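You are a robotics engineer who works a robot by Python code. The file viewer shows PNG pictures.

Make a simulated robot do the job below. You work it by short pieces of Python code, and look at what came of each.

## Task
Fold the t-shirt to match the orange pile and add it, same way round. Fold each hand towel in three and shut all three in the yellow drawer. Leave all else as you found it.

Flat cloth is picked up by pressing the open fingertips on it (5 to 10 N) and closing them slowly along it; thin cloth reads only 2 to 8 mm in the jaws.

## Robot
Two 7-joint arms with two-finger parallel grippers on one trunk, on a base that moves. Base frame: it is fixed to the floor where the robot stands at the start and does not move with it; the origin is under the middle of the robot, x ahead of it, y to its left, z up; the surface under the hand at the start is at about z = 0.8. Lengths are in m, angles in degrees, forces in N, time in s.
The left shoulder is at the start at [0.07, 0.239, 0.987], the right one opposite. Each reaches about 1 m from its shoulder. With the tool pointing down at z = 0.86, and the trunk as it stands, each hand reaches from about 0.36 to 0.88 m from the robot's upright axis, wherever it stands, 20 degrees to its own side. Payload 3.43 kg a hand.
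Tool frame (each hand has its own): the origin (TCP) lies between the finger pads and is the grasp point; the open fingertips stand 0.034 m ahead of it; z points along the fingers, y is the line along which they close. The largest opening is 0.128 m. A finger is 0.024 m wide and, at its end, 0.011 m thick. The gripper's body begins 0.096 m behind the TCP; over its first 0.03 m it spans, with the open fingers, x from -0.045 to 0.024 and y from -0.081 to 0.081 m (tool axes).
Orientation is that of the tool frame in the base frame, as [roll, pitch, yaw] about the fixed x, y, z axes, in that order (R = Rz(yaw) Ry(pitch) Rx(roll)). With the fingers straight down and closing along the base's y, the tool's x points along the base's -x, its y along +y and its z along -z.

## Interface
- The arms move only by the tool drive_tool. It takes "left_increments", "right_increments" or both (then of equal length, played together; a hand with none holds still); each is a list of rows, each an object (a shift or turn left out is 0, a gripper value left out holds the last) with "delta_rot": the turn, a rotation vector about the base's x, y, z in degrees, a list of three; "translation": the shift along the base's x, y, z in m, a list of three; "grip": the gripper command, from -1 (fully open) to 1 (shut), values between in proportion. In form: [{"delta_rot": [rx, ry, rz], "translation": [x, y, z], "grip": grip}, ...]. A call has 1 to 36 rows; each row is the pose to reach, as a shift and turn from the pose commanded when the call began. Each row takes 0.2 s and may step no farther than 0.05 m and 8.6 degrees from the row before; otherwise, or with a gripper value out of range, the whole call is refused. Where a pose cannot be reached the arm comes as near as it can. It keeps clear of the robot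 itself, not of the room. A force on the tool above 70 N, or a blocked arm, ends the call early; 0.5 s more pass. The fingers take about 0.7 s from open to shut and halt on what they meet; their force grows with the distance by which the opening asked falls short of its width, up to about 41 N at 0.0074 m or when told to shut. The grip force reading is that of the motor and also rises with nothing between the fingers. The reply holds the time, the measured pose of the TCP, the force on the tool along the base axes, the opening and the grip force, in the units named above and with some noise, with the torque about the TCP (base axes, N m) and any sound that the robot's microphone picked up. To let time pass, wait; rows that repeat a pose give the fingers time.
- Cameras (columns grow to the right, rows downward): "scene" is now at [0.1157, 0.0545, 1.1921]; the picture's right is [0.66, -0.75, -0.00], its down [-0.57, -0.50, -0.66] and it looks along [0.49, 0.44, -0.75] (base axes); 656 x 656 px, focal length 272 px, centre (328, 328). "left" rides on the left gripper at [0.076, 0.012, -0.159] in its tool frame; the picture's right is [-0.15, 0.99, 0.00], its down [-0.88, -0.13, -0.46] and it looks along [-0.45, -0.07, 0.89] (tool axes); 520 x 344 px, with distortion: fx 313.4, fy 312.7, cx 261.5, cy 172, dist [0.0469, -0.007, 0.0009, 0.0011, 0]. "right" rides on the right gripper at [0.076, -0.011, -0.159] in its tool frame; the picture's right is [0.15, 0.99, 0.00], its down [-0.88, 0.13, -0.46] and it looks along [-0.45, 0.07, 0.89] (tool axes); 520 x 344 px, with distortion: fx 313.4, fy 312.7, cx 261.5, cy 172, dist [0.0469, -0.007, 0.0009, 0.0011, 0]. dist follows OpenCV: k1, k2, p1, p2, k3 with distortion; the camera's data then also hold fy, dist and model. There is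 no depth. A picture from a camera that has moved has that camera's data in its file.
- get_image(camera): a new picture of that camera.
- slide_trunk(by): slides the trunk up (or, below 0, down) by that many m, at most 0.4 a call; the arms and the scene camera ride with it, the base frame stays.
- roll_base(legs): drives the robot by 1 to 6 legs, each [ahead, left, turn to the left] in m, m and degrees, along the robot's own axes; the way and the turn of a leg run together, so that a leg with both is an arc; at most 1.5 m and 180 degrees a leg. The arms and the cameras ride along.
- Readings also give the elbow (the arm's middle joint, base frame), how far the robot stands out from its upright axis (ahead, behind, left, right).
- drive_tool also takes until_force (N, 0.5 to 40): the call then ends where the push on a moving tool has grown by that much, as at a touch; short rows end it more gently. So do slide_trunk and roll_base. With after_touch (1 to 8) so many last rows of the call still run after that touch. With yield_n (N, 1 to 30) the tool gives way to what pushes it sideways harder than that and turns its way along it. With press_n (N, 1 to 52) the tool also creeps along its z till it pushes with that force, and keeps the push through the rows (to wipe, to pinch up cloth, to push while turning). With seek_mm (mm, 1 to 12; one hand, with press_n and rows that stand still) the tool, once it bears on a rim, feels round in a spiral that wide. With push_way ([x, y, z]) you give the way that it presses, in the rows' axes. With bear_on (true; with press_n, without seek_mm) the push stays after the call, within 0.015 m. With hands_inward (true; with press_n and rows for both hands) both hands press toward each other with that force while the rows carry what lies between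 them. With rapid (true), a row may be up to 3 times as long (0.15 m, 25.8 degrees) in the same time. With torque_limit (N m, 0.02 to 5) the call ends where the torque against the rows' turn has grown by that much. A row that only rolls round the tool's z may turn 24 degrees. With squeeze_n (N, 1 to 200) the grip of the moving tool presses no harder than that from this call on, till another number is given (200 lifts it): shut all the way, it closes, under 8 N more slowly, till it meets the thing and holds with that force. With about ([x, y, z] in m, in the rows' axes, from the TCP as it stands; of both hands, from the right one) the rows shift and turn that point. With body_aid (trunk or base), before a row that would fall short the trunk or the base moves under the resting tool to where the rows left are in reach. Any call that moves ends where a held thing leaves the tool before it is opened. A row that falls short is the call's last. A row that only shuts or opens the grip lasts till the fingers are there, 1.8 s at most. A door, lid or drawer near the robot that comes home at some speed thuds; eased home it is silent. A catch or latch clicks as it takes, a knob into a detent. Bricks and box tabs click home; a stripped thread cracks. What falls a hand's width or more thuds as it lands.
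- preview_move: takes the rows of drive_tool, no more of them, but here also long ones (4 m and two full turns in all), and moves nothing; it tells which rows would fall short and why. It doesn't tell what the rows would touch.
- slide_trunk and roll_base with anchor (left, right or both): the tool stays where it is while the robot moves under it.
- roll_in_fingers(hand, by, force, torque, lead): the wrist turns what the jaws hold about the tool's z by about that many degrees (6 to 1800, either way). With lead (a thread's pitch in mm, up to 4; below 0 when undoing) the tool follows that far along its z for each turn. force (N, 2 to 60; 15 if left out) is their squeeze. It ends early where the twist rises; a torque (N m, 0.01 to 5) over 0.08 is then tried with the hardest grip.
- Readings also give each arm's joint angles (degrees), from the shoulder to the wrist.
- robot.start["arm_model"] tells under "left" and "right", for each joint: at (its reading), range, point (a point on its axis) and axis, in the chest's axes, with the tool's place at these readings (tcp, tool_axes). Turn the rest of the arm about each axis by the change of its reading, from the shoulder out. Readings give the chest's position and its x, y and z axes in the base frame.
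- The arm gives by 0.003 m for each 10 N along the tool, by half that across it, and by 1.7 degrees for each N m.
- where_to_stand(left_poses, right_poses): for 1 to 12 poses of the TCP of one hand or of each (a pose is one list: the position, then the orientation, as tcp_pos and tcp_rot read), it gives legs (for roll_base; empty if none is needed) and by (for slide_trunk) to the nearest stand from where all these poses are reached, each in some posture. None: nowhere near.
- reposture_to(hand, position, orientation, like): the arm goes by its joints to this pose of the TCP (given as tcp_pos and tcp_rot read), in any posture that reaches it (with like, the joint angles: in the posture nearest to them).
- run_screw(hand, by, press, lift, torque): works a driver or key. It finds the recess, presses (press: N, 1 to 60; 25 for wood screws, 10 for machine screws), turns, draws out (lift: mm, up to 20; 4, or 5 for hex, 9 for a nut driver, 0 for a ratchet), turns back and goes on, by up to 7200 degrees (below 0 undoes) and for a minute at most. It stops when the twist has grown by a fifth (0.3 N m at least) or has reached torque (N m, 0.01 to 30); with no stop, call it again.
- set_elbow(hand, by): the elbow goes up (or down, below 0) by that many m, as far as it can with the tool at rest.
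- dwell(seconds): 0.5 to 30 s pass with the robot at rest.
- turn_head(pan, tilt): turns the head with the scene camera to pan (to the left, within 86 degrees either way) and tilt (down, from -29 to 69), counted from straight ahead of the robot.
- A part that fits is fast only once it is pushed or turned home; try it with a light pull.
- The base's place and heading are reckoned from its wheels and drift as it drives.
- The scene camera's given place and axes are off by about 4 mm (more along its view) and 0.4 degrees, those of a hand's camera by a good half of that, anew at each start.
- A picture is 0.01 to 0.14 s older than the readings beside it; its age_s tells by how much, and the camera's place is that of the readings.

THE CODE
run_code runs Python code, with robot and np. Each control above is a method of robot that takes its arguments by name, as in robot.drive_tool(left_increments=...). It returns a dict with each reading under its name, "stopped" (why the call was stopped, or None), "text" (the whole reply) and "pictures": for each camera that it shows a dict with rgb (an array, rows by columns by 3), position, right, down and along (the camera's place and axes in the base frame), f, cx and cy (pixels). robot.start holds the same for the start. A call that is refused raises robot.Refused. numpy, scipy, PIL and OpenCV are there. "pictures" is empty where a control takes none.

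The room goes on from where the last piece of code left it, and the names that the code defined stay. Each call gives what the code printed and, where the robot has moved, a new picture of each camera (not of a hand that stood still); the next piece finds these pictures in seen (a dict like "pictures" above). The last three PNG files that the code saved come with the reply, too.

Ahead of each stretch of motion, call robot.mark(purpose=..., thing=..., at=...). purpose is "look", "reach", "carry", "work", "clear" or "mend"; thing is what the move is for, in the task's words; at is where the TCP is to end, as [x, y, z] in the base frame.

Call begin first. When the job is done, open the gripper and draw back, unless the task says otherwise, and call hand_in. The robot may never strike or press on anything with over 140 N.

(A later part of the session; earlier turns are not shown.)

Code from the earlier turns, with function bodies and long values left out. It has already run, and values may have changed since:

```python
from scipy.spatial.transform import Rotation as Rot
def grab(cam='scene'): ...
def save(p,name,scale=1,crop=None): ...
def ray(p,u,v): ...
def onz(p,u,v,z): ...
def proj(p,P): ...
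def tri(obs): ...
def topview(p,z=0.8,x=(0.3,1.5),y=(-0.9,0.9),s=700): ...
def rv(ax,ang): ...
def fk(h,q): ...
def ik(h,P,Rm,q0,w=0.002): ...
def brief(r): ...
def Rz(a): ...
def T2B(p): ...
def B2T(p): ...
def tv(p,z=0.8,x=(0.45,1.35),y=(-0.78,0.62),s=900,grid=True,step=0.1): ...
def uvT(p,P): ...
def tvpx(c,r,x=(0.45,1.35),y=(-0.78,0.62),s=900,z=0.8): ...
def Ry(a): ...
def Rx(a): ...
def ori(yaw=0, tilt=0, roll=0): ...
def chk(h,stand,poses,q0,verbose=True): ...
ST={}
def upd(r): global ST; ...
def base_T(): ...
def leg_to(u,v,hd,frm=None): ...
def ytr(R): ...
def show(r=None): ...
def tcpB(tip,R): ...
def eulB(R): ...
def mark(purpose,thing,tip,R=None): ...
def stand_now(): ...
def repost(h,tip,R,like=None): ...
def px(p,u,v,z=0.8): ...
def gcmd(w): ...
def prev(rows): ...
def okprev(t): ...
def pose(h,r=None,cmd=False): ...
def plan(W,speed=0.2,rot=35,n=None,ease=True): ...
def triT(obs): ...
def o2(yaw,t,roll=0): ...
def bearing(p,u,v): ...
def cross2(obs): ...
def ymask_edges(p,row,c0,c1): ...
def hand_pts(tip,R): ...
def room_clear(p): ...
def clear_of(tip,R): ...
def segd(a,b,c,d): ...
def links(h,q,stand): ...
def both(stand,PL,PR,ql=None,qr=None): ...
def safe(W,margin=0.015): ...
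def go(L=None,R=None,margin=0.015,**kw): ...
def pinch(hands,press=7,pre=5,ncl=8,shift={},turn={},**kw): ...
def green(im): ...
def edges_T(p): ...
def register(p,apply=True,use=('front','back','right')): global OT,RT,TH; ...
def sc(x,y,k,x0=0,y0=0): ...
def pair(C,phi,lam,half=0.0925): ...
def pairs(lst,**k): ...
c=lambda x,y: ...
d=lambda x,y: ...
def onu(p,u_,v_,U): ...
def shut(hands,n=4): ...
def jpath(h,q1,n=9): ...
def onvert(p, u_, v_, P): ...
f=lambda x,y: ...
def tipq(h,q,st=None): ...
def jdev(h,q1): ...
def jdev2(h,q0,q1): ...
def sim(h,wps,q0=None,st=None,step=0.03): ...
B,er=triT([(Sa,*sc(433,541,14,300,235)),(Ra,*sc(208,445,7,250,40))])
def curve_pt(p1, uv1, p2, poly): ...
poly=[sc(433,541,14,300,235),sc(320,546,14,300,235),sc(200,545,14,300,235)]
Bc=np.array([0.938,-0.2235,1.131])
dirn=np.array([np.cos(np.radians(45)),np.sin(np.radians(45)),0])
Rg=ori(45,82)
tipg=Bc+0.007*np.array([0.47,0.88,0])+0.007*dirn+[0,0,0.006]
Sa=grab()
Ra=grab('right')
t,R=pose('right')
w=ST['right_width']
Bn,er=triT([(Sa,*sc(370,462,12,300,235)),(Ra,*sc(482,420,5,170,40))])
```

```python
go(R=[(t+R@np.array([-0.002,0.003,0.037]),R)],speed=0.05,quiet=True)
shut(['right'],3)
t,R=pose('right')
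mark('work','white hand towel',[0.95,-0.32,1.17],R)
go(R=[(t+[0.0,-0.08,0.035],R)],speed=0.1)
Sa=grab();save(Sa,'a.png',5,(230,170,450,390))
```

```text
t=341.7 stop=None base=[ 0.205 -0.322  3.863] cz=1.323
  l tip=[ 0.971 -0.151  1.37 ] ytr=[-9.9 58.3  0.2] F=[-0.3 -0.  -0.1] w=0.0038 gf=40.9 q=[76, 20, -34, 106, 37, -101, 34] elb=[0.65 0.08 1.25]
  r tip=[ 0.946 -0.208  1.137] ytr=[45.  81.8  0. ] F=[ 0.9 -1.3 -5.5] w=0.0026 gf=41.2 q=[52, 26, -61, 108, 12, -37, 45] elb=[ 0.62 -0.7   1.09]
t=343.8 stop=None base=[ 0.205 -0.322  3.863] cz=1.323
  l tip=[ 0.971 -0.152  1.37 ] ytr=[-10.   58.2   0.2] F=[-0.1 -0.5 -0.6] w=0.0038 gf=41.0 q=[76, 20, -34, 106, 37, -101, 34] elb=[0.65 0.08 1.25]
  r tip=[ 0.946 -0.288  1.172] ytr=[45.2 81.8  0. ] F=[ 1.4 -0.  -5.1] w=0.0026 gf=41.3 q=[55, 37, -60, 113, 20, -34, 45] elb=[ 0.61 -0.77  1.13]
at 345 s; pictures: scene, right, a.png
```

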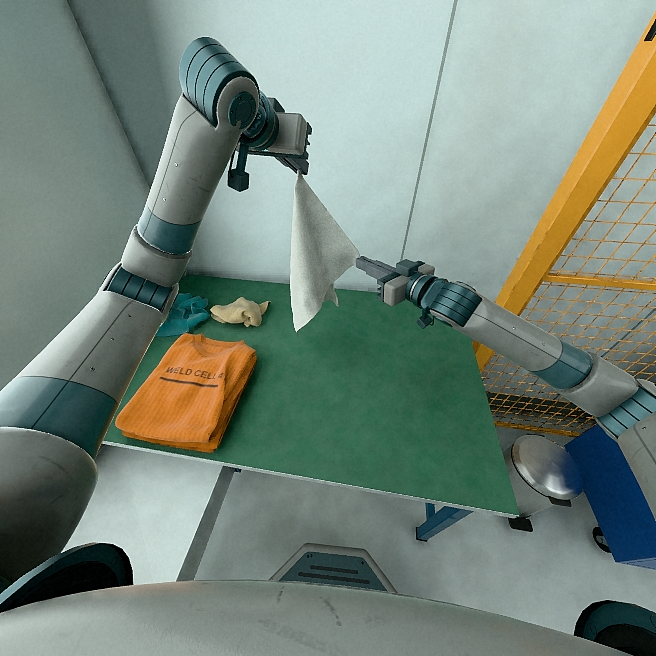

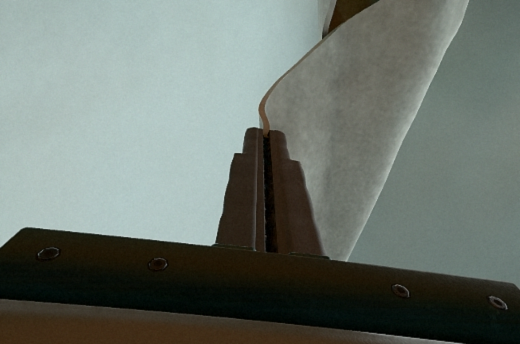

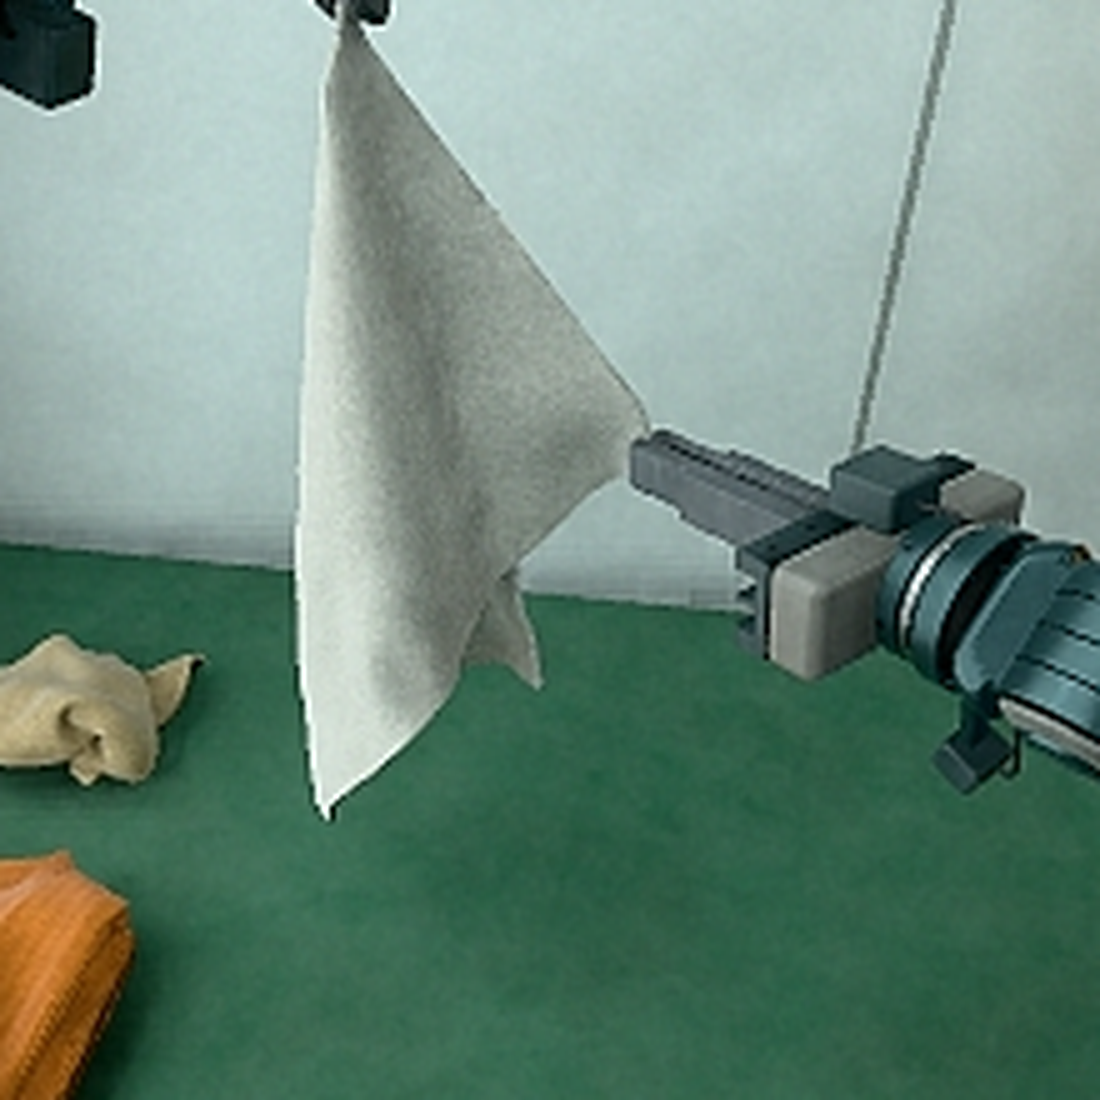

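```python
EX={'left':np.array([0.012,0,0.0]),'right':np.array([-0.012,0,-0.012])}
def exitp(h):
    t,R=pose(h);return t+R@EX[h]
def byexit(h,p,R,w=None): return (np.array(p,float)-R@EX[h],R,w)
print(exitp('left'),exitp('right'),np.linalg.norm(exitp('left')-exitp('right')))
def slerp(R0,R1,s):
    from scipy.spatial.transform import Slerp
    return Slerp([0,1],Rot.from_matrix(np.array([R0,R1])))(s).as_matrix()
def spread(C,W,RL,RR,n=3):
    a,b=exitp('left'),exitp('right');c0=(a+b)/2;d0=(a-b)/np.linalg.norm(a-b);d1=np.array([0,1.,0]);w0=min(np.linalg.norm(a-b),W)
    PL=[];PR=[]
    for s in np.linspace(0,1,n+1)[1:]:
        d=d0+(d1-d0)*s;d/=np.linalg.norm(d);c=c0+(np.array(C)-c0)*s;w=W if s==1 else w0-0.006
        PL.append(byexit('left',c+d*w/2,slerp(pose('left')[1],RL,s)));PR.append(byexit('right',c-d*w/2,slerp(pose('right')[1],RR,s)))
    return PL,PR
PL,PR=spread([1.08,-0.34,1.24],0.224,o2(45,62),o2(90,40))
both(stand_now(),[w[:2] for w in PL],[w[:2] for w in PR])
mark('work','white hand towel',PL[-1][0],PL[-1][1])
go(L=PL,R=PR,speed=0.12,rot=28,hold=2)
Sa=grab();save(Sa,'a.png',4,(230,130,500,420))
```

```text
[ 0.9645 -0.1505  1.3595] [ 0.9388 -0.2952  1.1851] 0.22800957831700358
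 L [ 70  15 -34 100  26 -95  46] e0.000 | R [ 76  41 -72 104  52 -44  12] e0.000 | self 0.187 room 0.278 post
 L [ 66   9 -33  94  15 -90  60] e0.000 | R [ 89  37 -78  91  64 -62 -15] e0.000 | self 0.154 room 0.237 post
 L [ 62   2 -32  85   5 -84  75] e0.000 | R [ 98  29 -87  76  64 -74 -36] e0.000 | self 0.111 room 0.209 post
t=351.1 stop=None base=[ 0.205 -0.322  3.863] cz=1.322
  l tip=[ 1.084 -0.219  1.247] ytr=[ 25.1  53.1 -38.7] F=[ 0.  -0.9  0.4] w=0.0038 gf=41.3 q=[62, 1, -31, 88, 4, -85, 74] elb=[ 0.65 -0.06  1.15]
  r tip=[ 1.088 -0.464  1.23 ] ytr=[ 90.1   0.1 -40.2] F=[-0.6  1.5 -2.2] w=0.0026 gf=40.9 q=[106, 29, -100, 79, 70, -68, -31] elb=[ 0.68 -0.71  1.42]
at 352 s; pictures: scene, right, left, a.png
```

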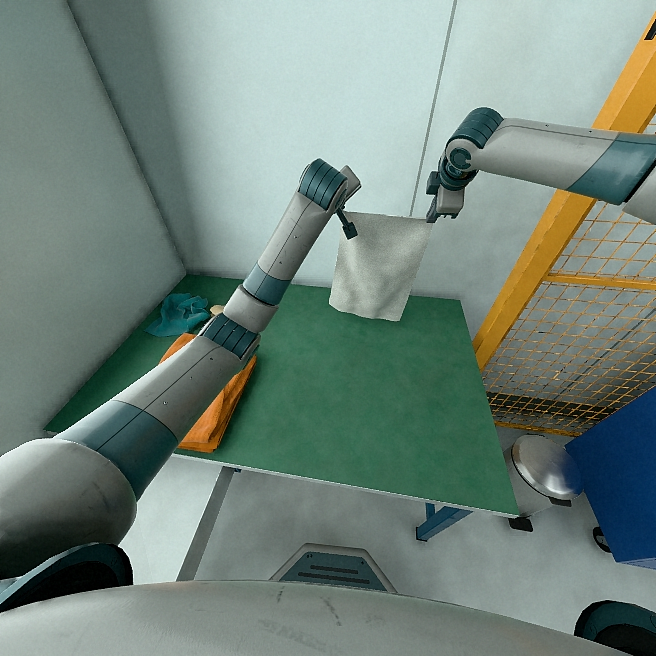

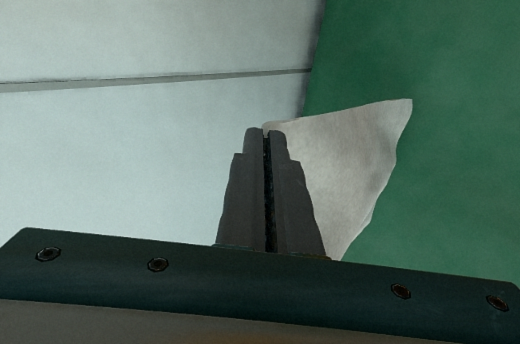

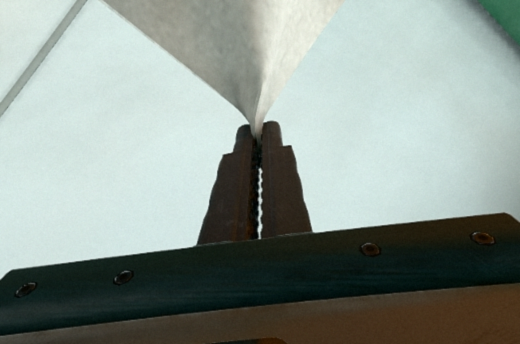

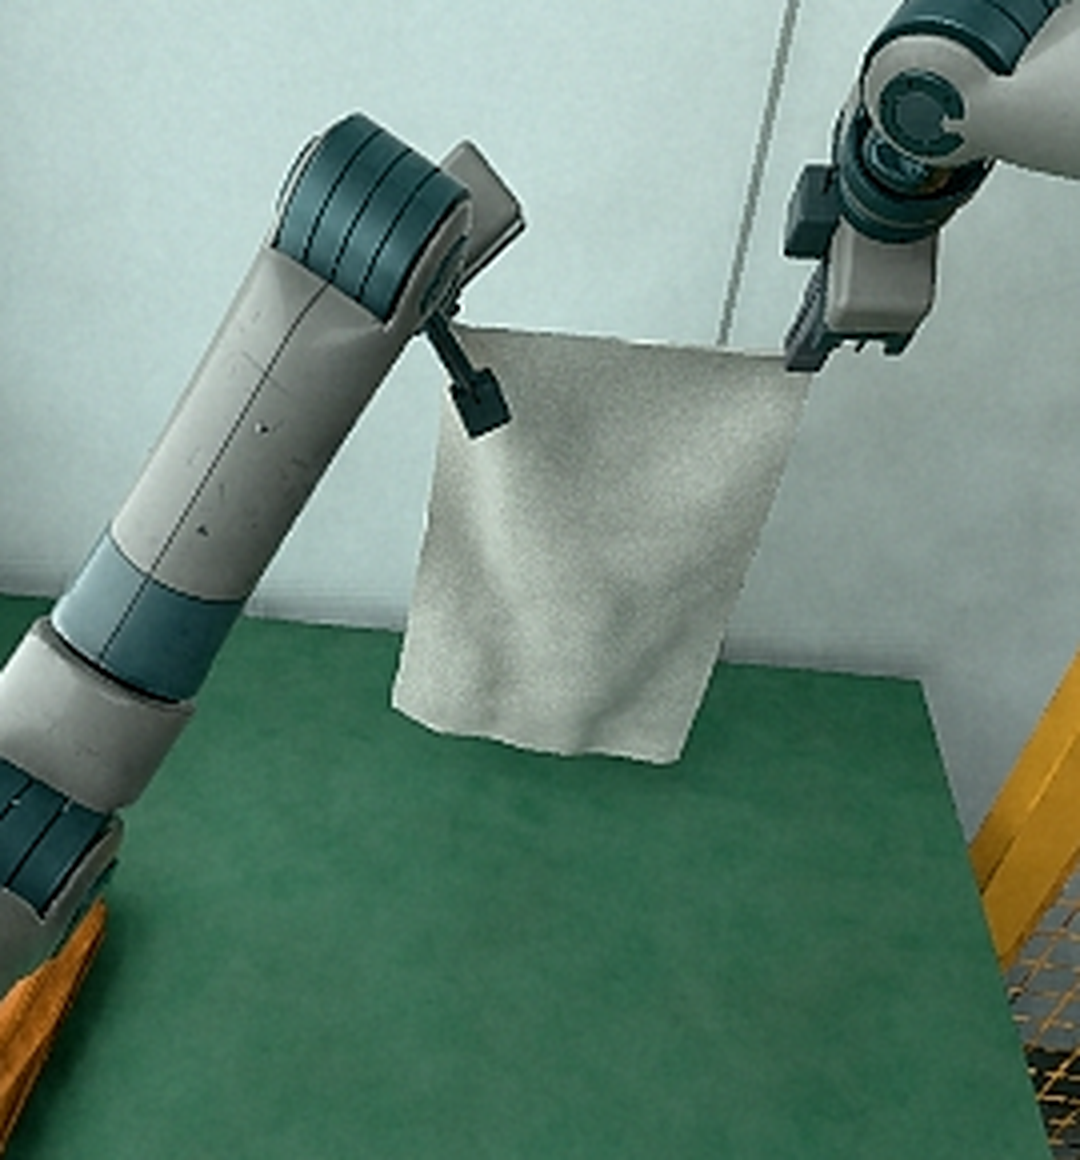

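```python
print(onu(Sa,*sc(393,708,4,230,130),1.08),onu(Sa,*sc(678,762,4,230,130),1.08))
def tw(lst,W=0.224,v0=-0.34,yl=45,yr=90):
    PL=[byexit('left',[a[0],v0+W/2,a[1]],o2(yl,a[2])) for a in lst];PR=[byexit('right',[a[0],v0-W/2,a[1]],o2(yr,a[3])) for a in lst]
    return PL,PR
PL,PR=tw([(1.06,1.18,60,40),(0.97,1.115,52,38),(0.83,1.0,38,30),(0.69,0.90,22,20)])
sim('left',PL);sim('right',PR)
mark('work','white hand towel',PL[-1][0],PL[-1][1])
go(L=PL,R=PR,speed=0.15)
Sa=grab();save(tv(Sa,x=(0.55,1.2),y=(-0.62,-0.06),s=1600,step=0.05,z=0.803),'a.png')
```

```text
[ 1.08   -0.1895  0.8881] [ 1.08   -0.4477  0.8589]
   l [ 1.06 -0.22  1.19] [ 56   2 -32  90   3 -84  75] err 0.000 elb [ 0.63 -0.05  1.11] max v -0.05
   l [ 0.98 -0.22  1.12] [ 48   4 -33 104   4 -97  77] err 0.000 elb [ 0.59 -0.04  1.06] max v -0.04
   l [ 0.84 -0.22  1.01] [  34    6  -36  119    5 -111   80] err 0.000 elb [ 0.51 -0.03  0.98] max v -0.03
   l [ 0.7  -0.22  0.9 ] [  36   21  -58  127   26 -113  110] err 0.000 elb [0.5  0.07 1.  ] max v 0.07
   r [ 1.07 -0.46  1.17] [ 102   31 -102   84   65  -65  -25] err 0.000 elb [ 0.68 -0.72  1.4 ] max v -0.72
   r [ 0.98 -0.46  1.11] [  99   37 -104  103   57  -69  -11] err 0.000 elb [ 0.66 -0.76  1.37] max v -0.73
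   r [ 0.84 -0.46  0.99] [  91   40 -108  122   50  -75    5] err 0.000 elb [ 0.65 -0.79  1.32] max v -0.77
   r [ 0.69 -0.46  0.89] [  79   39 -113  133   43  -80   17] err 0.000 elb [ 0.64 -0.78  1.25] max v -0.78
t=357.7 stop=None base=[ 0.205 -0.322  3.863] cz=1.323
  l tip=[ 0.698 -0.219  0.904] ytr=[ 42.9  15.7 -15.1] F=[ 0.3 -1.   0. ] w=0.0038 gf=41.1 q=[33, 19, -54, 128, 24, -116, 106] elb=[0.49 0.05 0.99]
  r tip=[ 0.694 -0.464  0.889] ytr=[ 89.9  -0.  -19.8] F=[-0.6  0.5 -0.9] w=0.0026 gf=40.6 q=[80, 39, -114, 134, 43, -80, 19] elb=[ 0.65 -0.78  1.25]
at 358 s; pictures: scene, right, left, a.png
```

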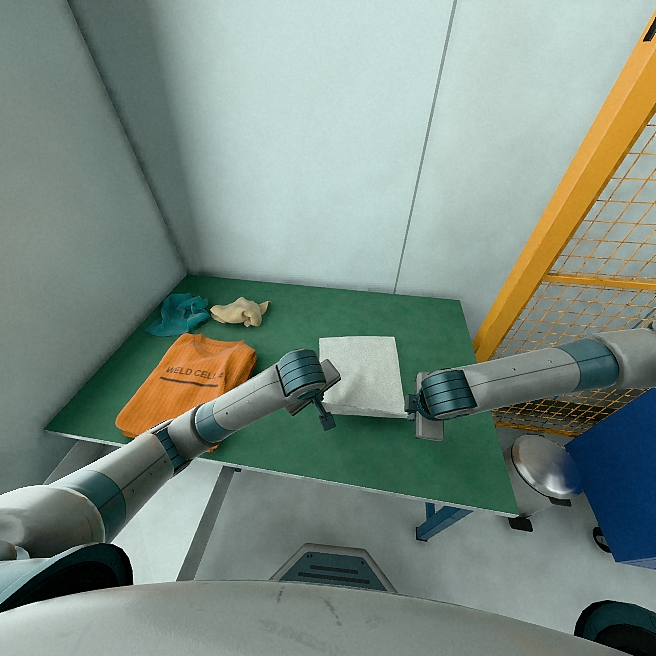

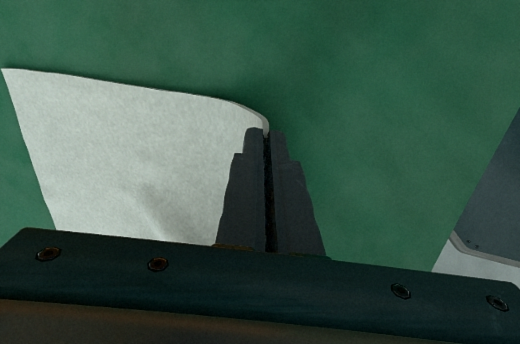

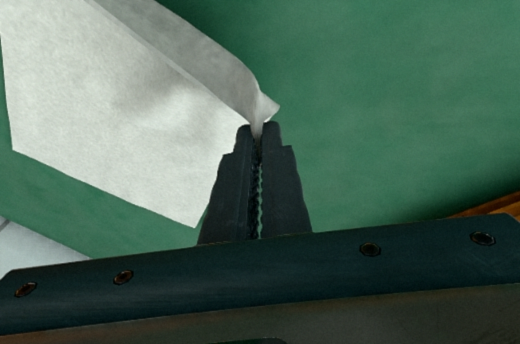

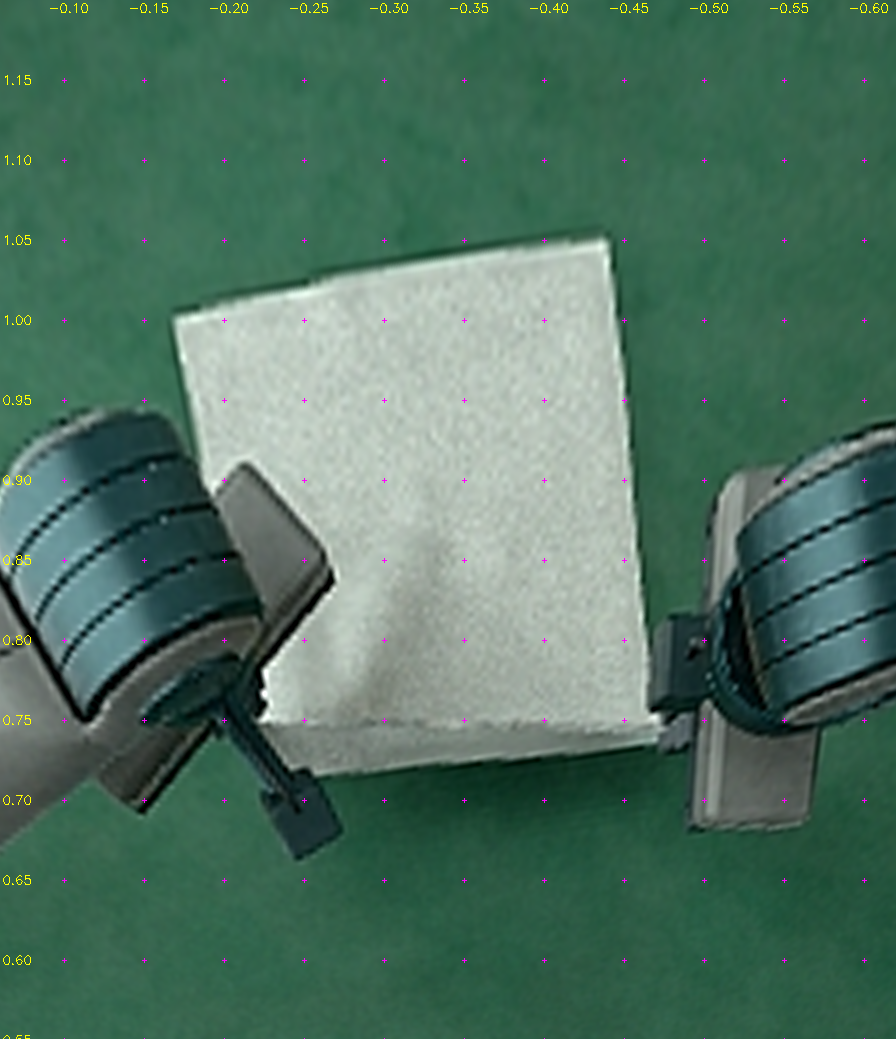

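```python
show()
ps=grab('scene'); pl=grab('left'); pr=grab('right')
save(ps,'s.png',1.5)
save(pl,'l.png',1.5)
save(pr,'r.png',1.5)
import inspect
```

```text
t=357.7 stop=None base=[ 0.205 -0.322  3.863] cz=1.323
  l tip=[ 0.698 -0.219  0.904] ytr=[ 42.9  15.7 -15.1] F=[ 0.3 -1.   0. ] w=0.0038 gf=41.1 q=[33, 19, -54, 128, 24, -116, 106] elb=[0.49 0.05 0.99]
  r tip=[ 0.694 -0.464  0.889] ytr=[ 89.9  -0.  -19.8] F=[-0.6  0.5 -0.9] w=0.0026 gf=40.6 q=[80, 39, -114, 134, 43, -80, 19] elb=[ 0.65 -0.78  1.25]
at 358 s; pictures: s.png, l.png, r.png
```

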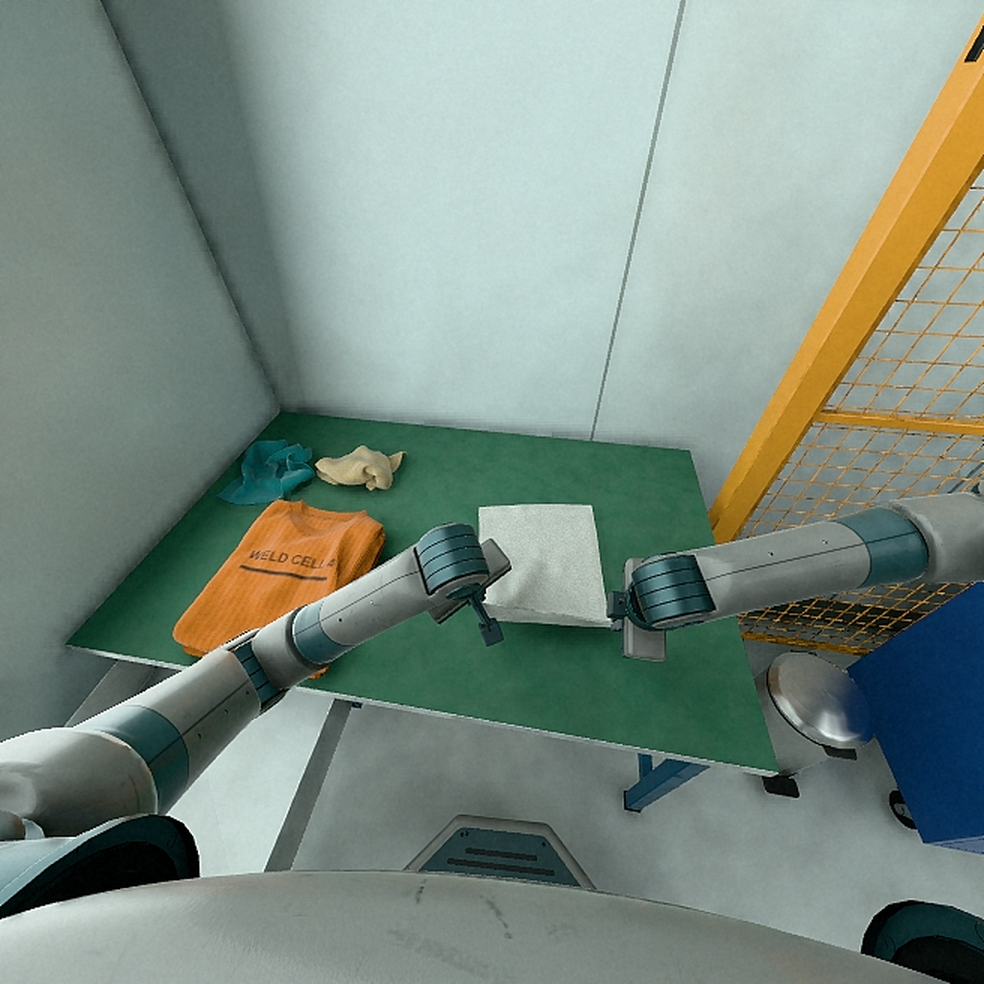

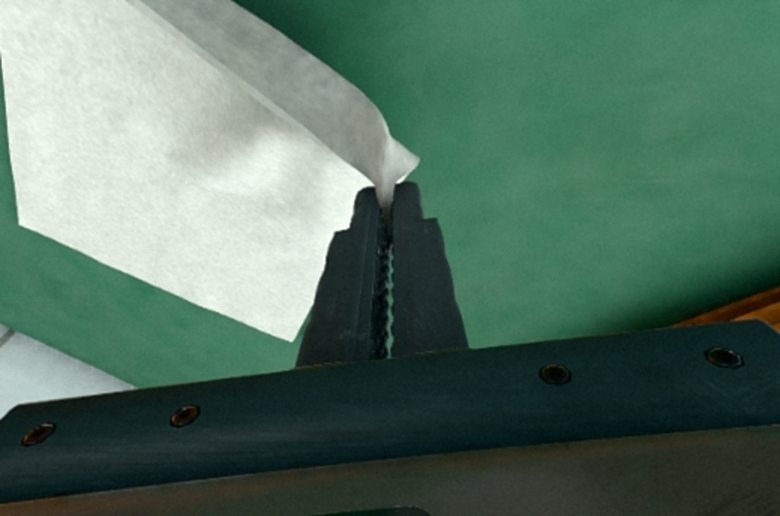

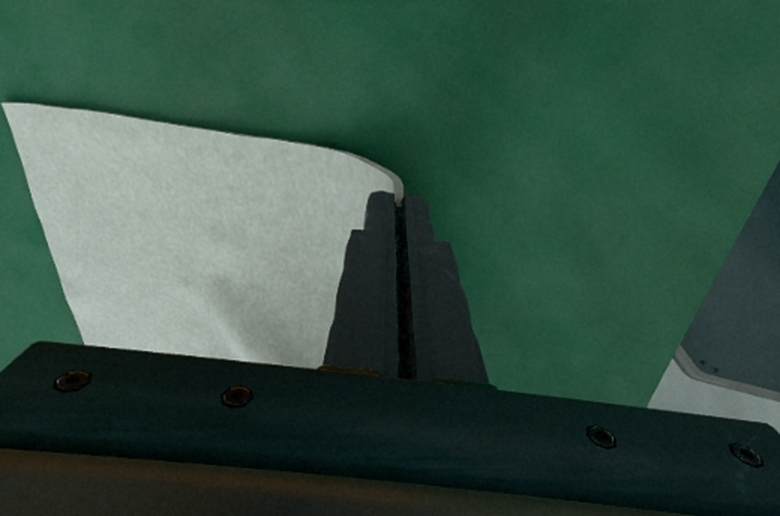

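```python
print(EX)
save(tv(ps,0.802,(0.55,1.15),(-0.62,-0.05),1500,step=0.05),'a.png')
save(ps,'b.png',5,(290,320,450,450))
save(tv(pr,0.802,(0.55,1.15),(-0.62,-0.05),1500,step=0.05),'c.png')
```

```text
{'left': array([0.012, 0.   , 0.   ]), 'right': array([-0.012,  0.   , -0.012])}
at 358 s; pictures: a.png, b.png, c.png
```

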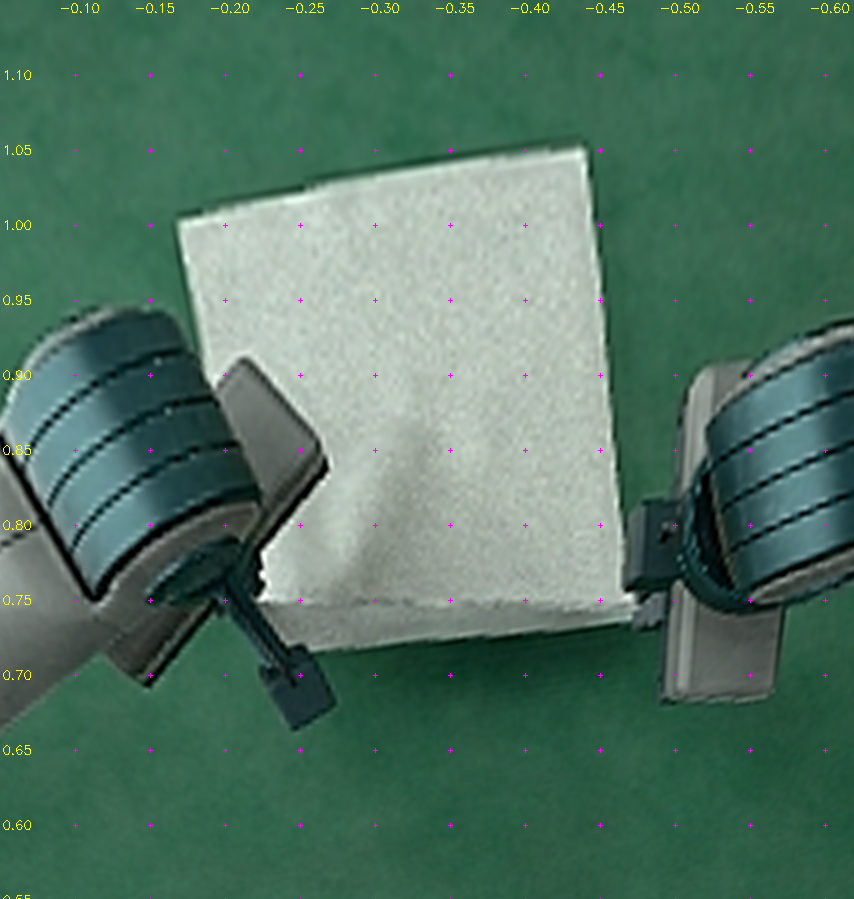

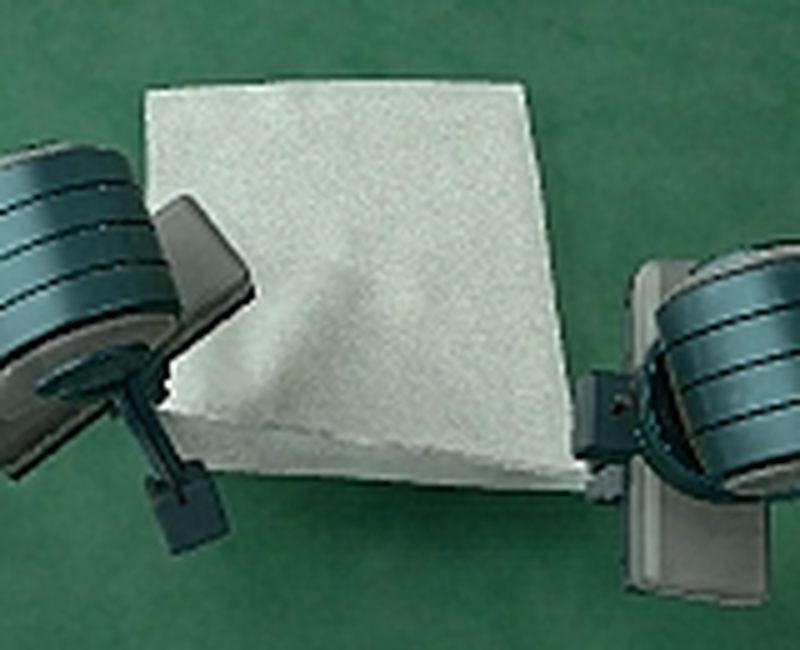

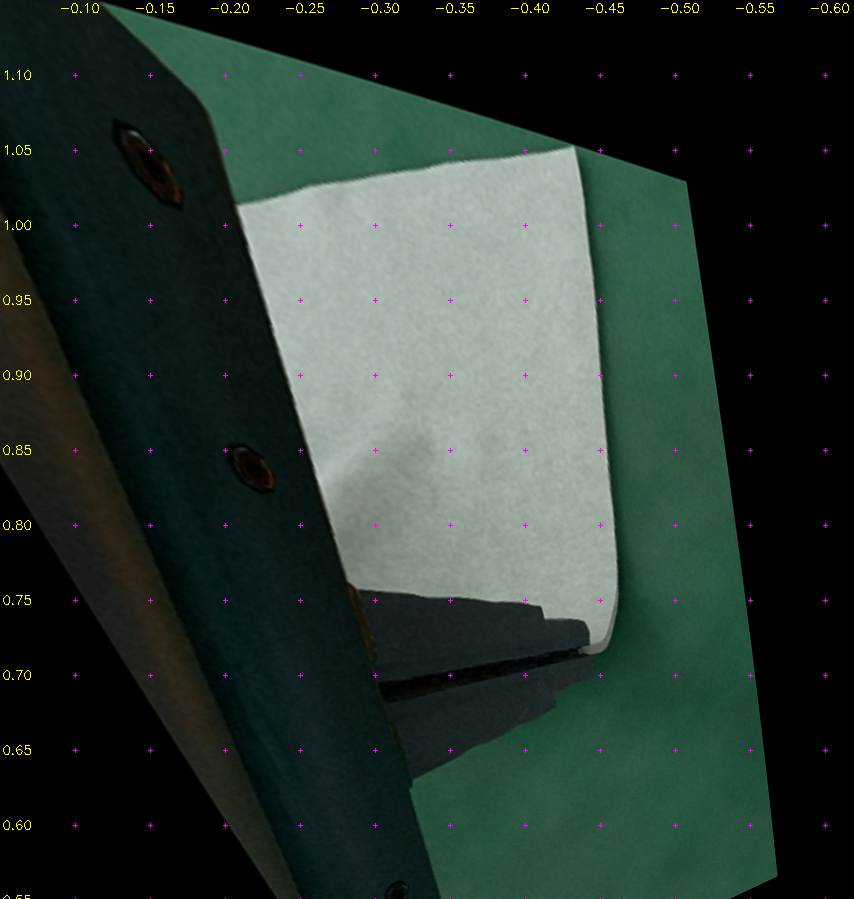

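```python
print(np.round(exitp('left'),3),np.round(exitp('right'),3))
for lr,ll in [(-20,0),(-35,-10),(-45,-20)]:
    PL=[byexit('left',[0.755,-0.228,0.895],ori(48,0)@np.eye(3) if False else Rz(np.radians(4))@o2(45,(22+ll)/2+4)),byexit('left',[0.822,-0.221,0.835],Rz(np.radians(8))@o2(45,ll))]
    PR=[byexit('right',[0.79,-0.447,0.915],Rz(np.radians(4))@o2(90,(20+lr)/2)),byexit('right',[0.878,-0.436,0.845],Rz(np.radians(8))@o2(90,lr))]
    print(lr,ll);sim('left',PL);sim('right',PR)
    rows=plan({'left':PL,'right':PR},0.12,35,None,True);print(prev(rows)[:400])
```

```text
[ 0.69  -0.227  0.901] [ 0.69  -0.452  0.9  ]
-20 0
   l [ 0.76 -0.22  0.9 ] [  41   17  -53  112   33 -111  106] err 0.000 elb [0.53 0.04 1.02] max v 0.06
   l [ 0.83 -0.21  0.84] [  46   11  -50   81   41 -105   96] err 0.000 elb [ 0.57 -0.    1.04] max v 0.03
   r [ 0.79 -0.46  0.9 ] [  85   35 -107  102   82  -72  -21] err 0.000 elb [ 0.67 -0.75  1.28] max v -0.75
   r [ 0.88 -0.45  0.83] [  75   14 -103   46  100  -86  -62] err 0.000 elb [ 0.7  -0.6   1.21] max v -0.60
every row is in reach
-35 -10
   l [ 0.76 -0.22  0.9 ] [  42   17  -52  108   38 -112  106] err 0.000 elb [0.55 0.04 1.03] max v 0.06
   l [ 0.83 -0.21  0.83] [  50    8  -49   68   48 -107   91] err 0.000 elb [ 0.59 -0.02  1.07] max v 0.03
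   r [ 0.79 -0.46  0.9 ] [  84   33 -105   95   90  -76  -28] err 0.000 elb [ 0.67 -0.74  1.28] max v -0.74
   r [ 0.87 -0.45  0.84] [  71   -2 -103   10  104 -100  -83] err 0.012 elb [ 0.69 -0.49  1.18] max v -0.49
right hand would fall short: row 10 (row 10: the arm is stretched; short by 0.015 m and 3.0 degrees; the last pose is in reach with the trunk moved by -0.1 m; with body_aid the robot looks for a place from which the rows are in reach)
-45 -20
   l [ 0.76 -0.22  0.9 ] [  44   16  -52  104   44 -113  106] err 0.000 elb [0.56 0.04 1.04] max v 0.06
   l [ 0.83 -0.21  0.83] [  55    4  -50   52   54 -108   85] err 0.000 elb [ 0.62 -0.05  1.1 ] max v 0.02
   r [ 0.79 -0.46  0.9 ] [  83   32 -104   90   95  -79  -33] err 0.000 elb [ 0.68 -0.73  1.27] max v -0.73
   r [ 0.87 -0.45  0.84] [  71   -1 -104   10  104 -104  -82] err 0.031 elb [ 0.69 -0.49  1.18] max v -0.49
right hand would fall short: row 10, 11 (row 10: the arm is stretched; short by 0.02 m and 4.0 degrees; no clear posture reaches the last pose from here; it does with the base 0.1 m ahead and 0.0 to the left and the trunk moved by -0.15; it does with the tool turned by [10.0, -28.0, 0.0] degrees about the base axes; with body_aid the robot looks for a place from which the rows are in reach)
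at 358 s; pictures: scene
```

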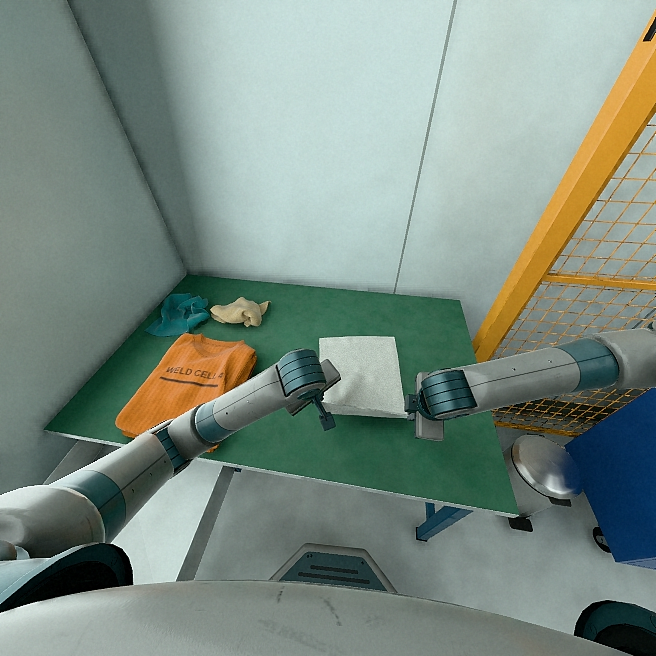

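```python
lr,ll=-24,-4
PL=[byexit('left',[0.755,-0.228,0.895],Rz(np.radians(4))@o2(45,11)),byexit('left',[0.820,-0.221,0.838],Rz(np.radians(8))@o2(45,ll))]
PR=[byexit('right',[0.79,-0.447,0.915],Rz(np.radians(4))@o2(90,-2)),byexit('right',[0.876,-0.436,0.850],Rz(np.radians(8))@o2(90,lr))]
mark('work','white hand towel',PR[-1][0],PR[-1][1])
r=go(L=PL,R=PR,speed=0.1)
ps=grab('scene');pl=grab('left');pr=grab('right')
save(tv(ps,0.805,(0.6,1.15),(-0.62,-0.05),1500,step=0.05),'a.png')
save(pl,'l.png',1.5);save(pr,'r.png',1.5)
```

```text
t=361.1 stop=None base=[ 0.205 -0.322  3.863] cz=1.323
  l tip=[ 0.827 -0.211  0.837] ytr=[53.3 -2.6  2.4] F=[-0.4 -0.3 -0.1] w=0.0038 gf=41.3 q=[55, 16, -64, 80, 57, -98, 104] elb=[0.6  0.03 1.09]
  r tip=[ 0.873 -0.448  0.839] ytr=[98.  -0.1 23.7] F=[-0.6 -1.4  0.2] w=0.0026 gf=41.5 q=[76, 13, -105, 44, 105, -89, -64] elb=[ 0.7  -0.59  1.22]
at 361 s; pictures: scene, right, left, a.png, l.png, r.png
```

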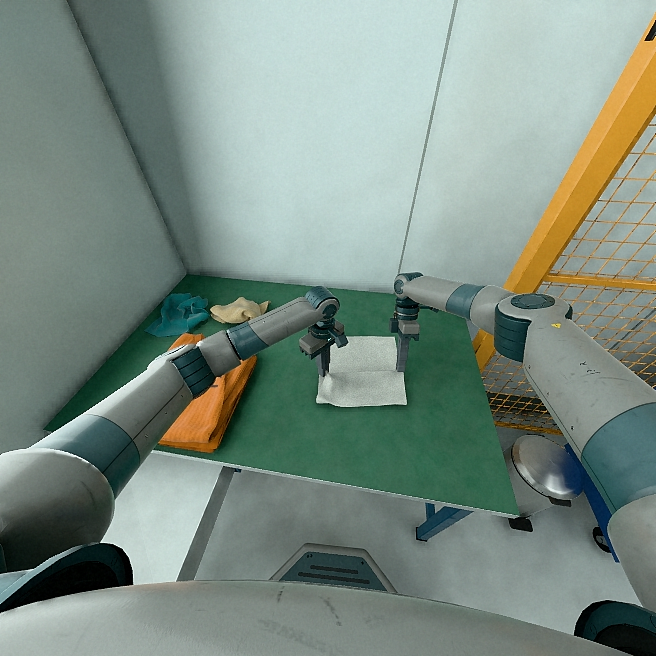

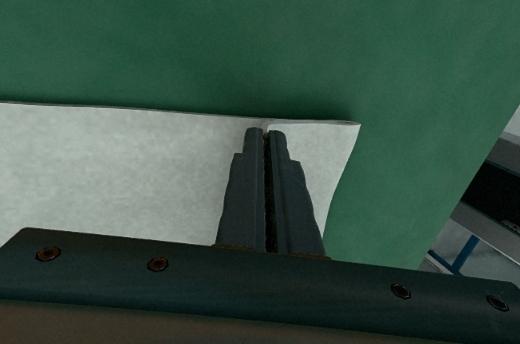

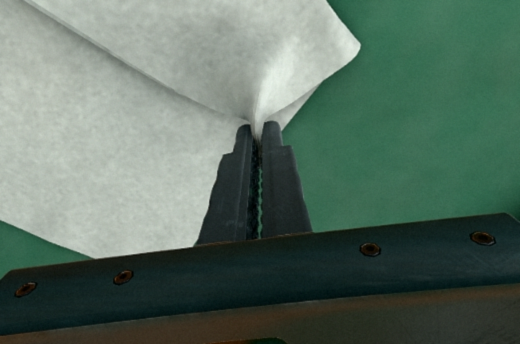

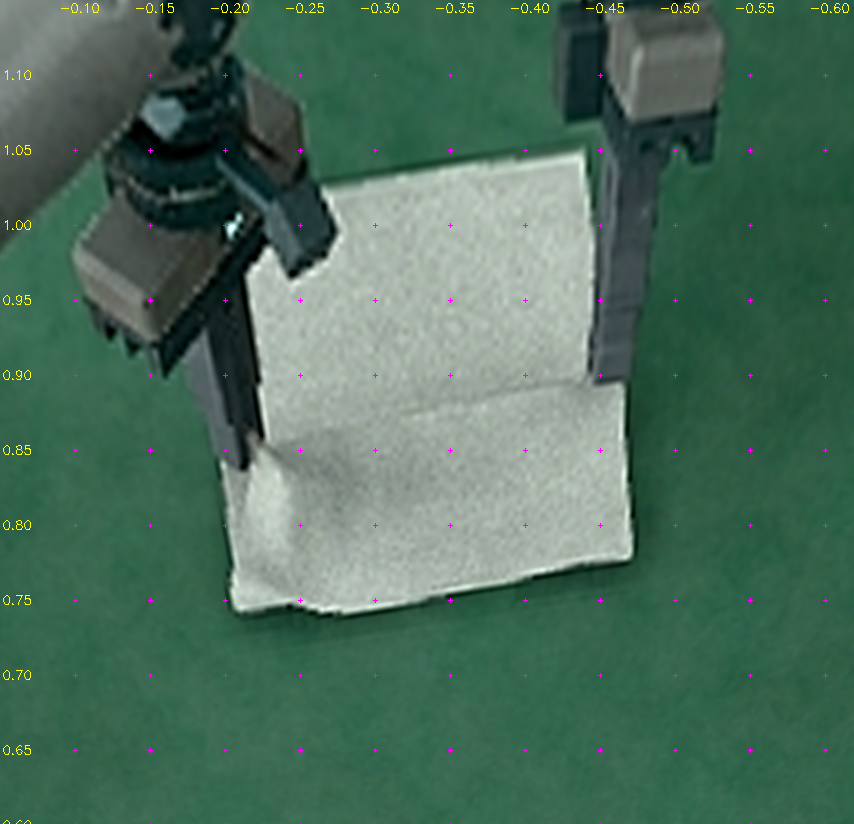

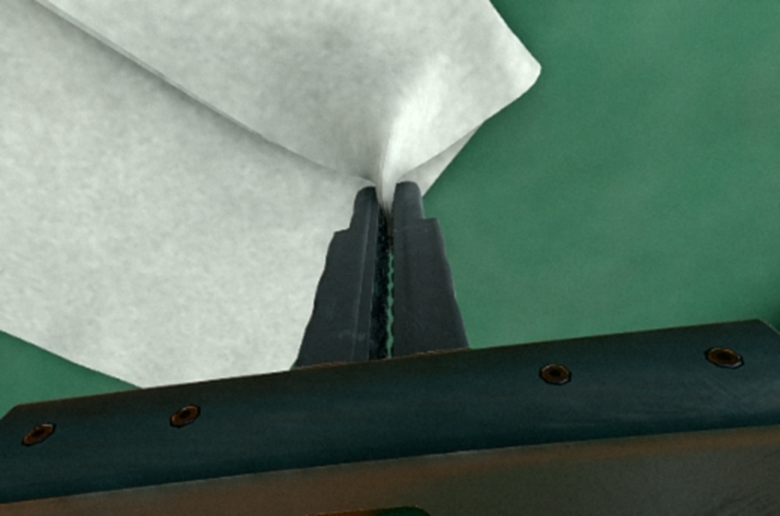

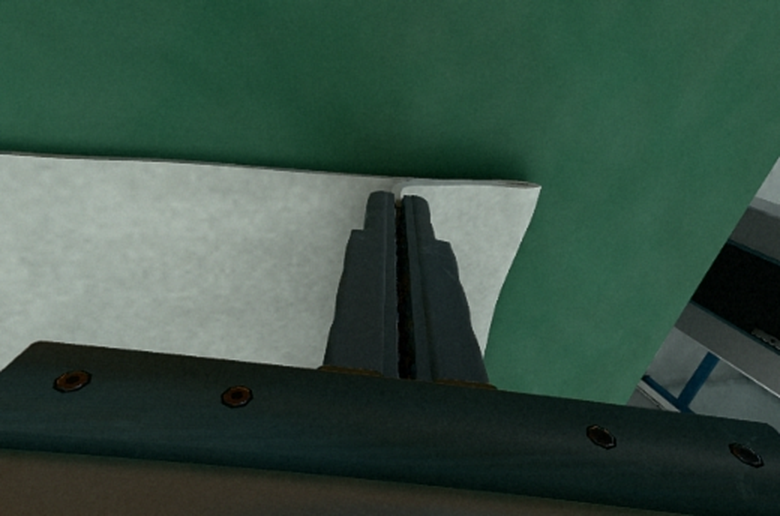

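```python
save(ps,'b.png',6,(300,320,430,420))
def at(p,u,v,z): return tuple(uvT(p,[u,v,z]))
a=at(ps,0.778,-0.472,0.805);b=at(ps,0.743,-0.205,0.805)
print(triT([(ps,*a),(pr,*sc(541,186,1.5))]))
print(triT([(ps,*b),(pl,*sc(541,68,1.5))]))
save(tv(pl,0.808,(0.65,1.1),(-0.55,-0.1),1800,step=0.05),'a.png')
save(tv(pr,0.808,(0.65,1.1),(-0.55,-0.1),1800,step=0.05),'c.png')
```

```text
(array([ 0.772 , -0.4684,  0.8154]), [array([-0.4, -0.1]), array([ 0.9, -1.2])])
(array([ 0.7393, -0.2062,  0.8115]), [array([0.1, 0.1]), array([0.3, 0.4])])
at 361 s; pictures: b.png, a.png, c.png
```

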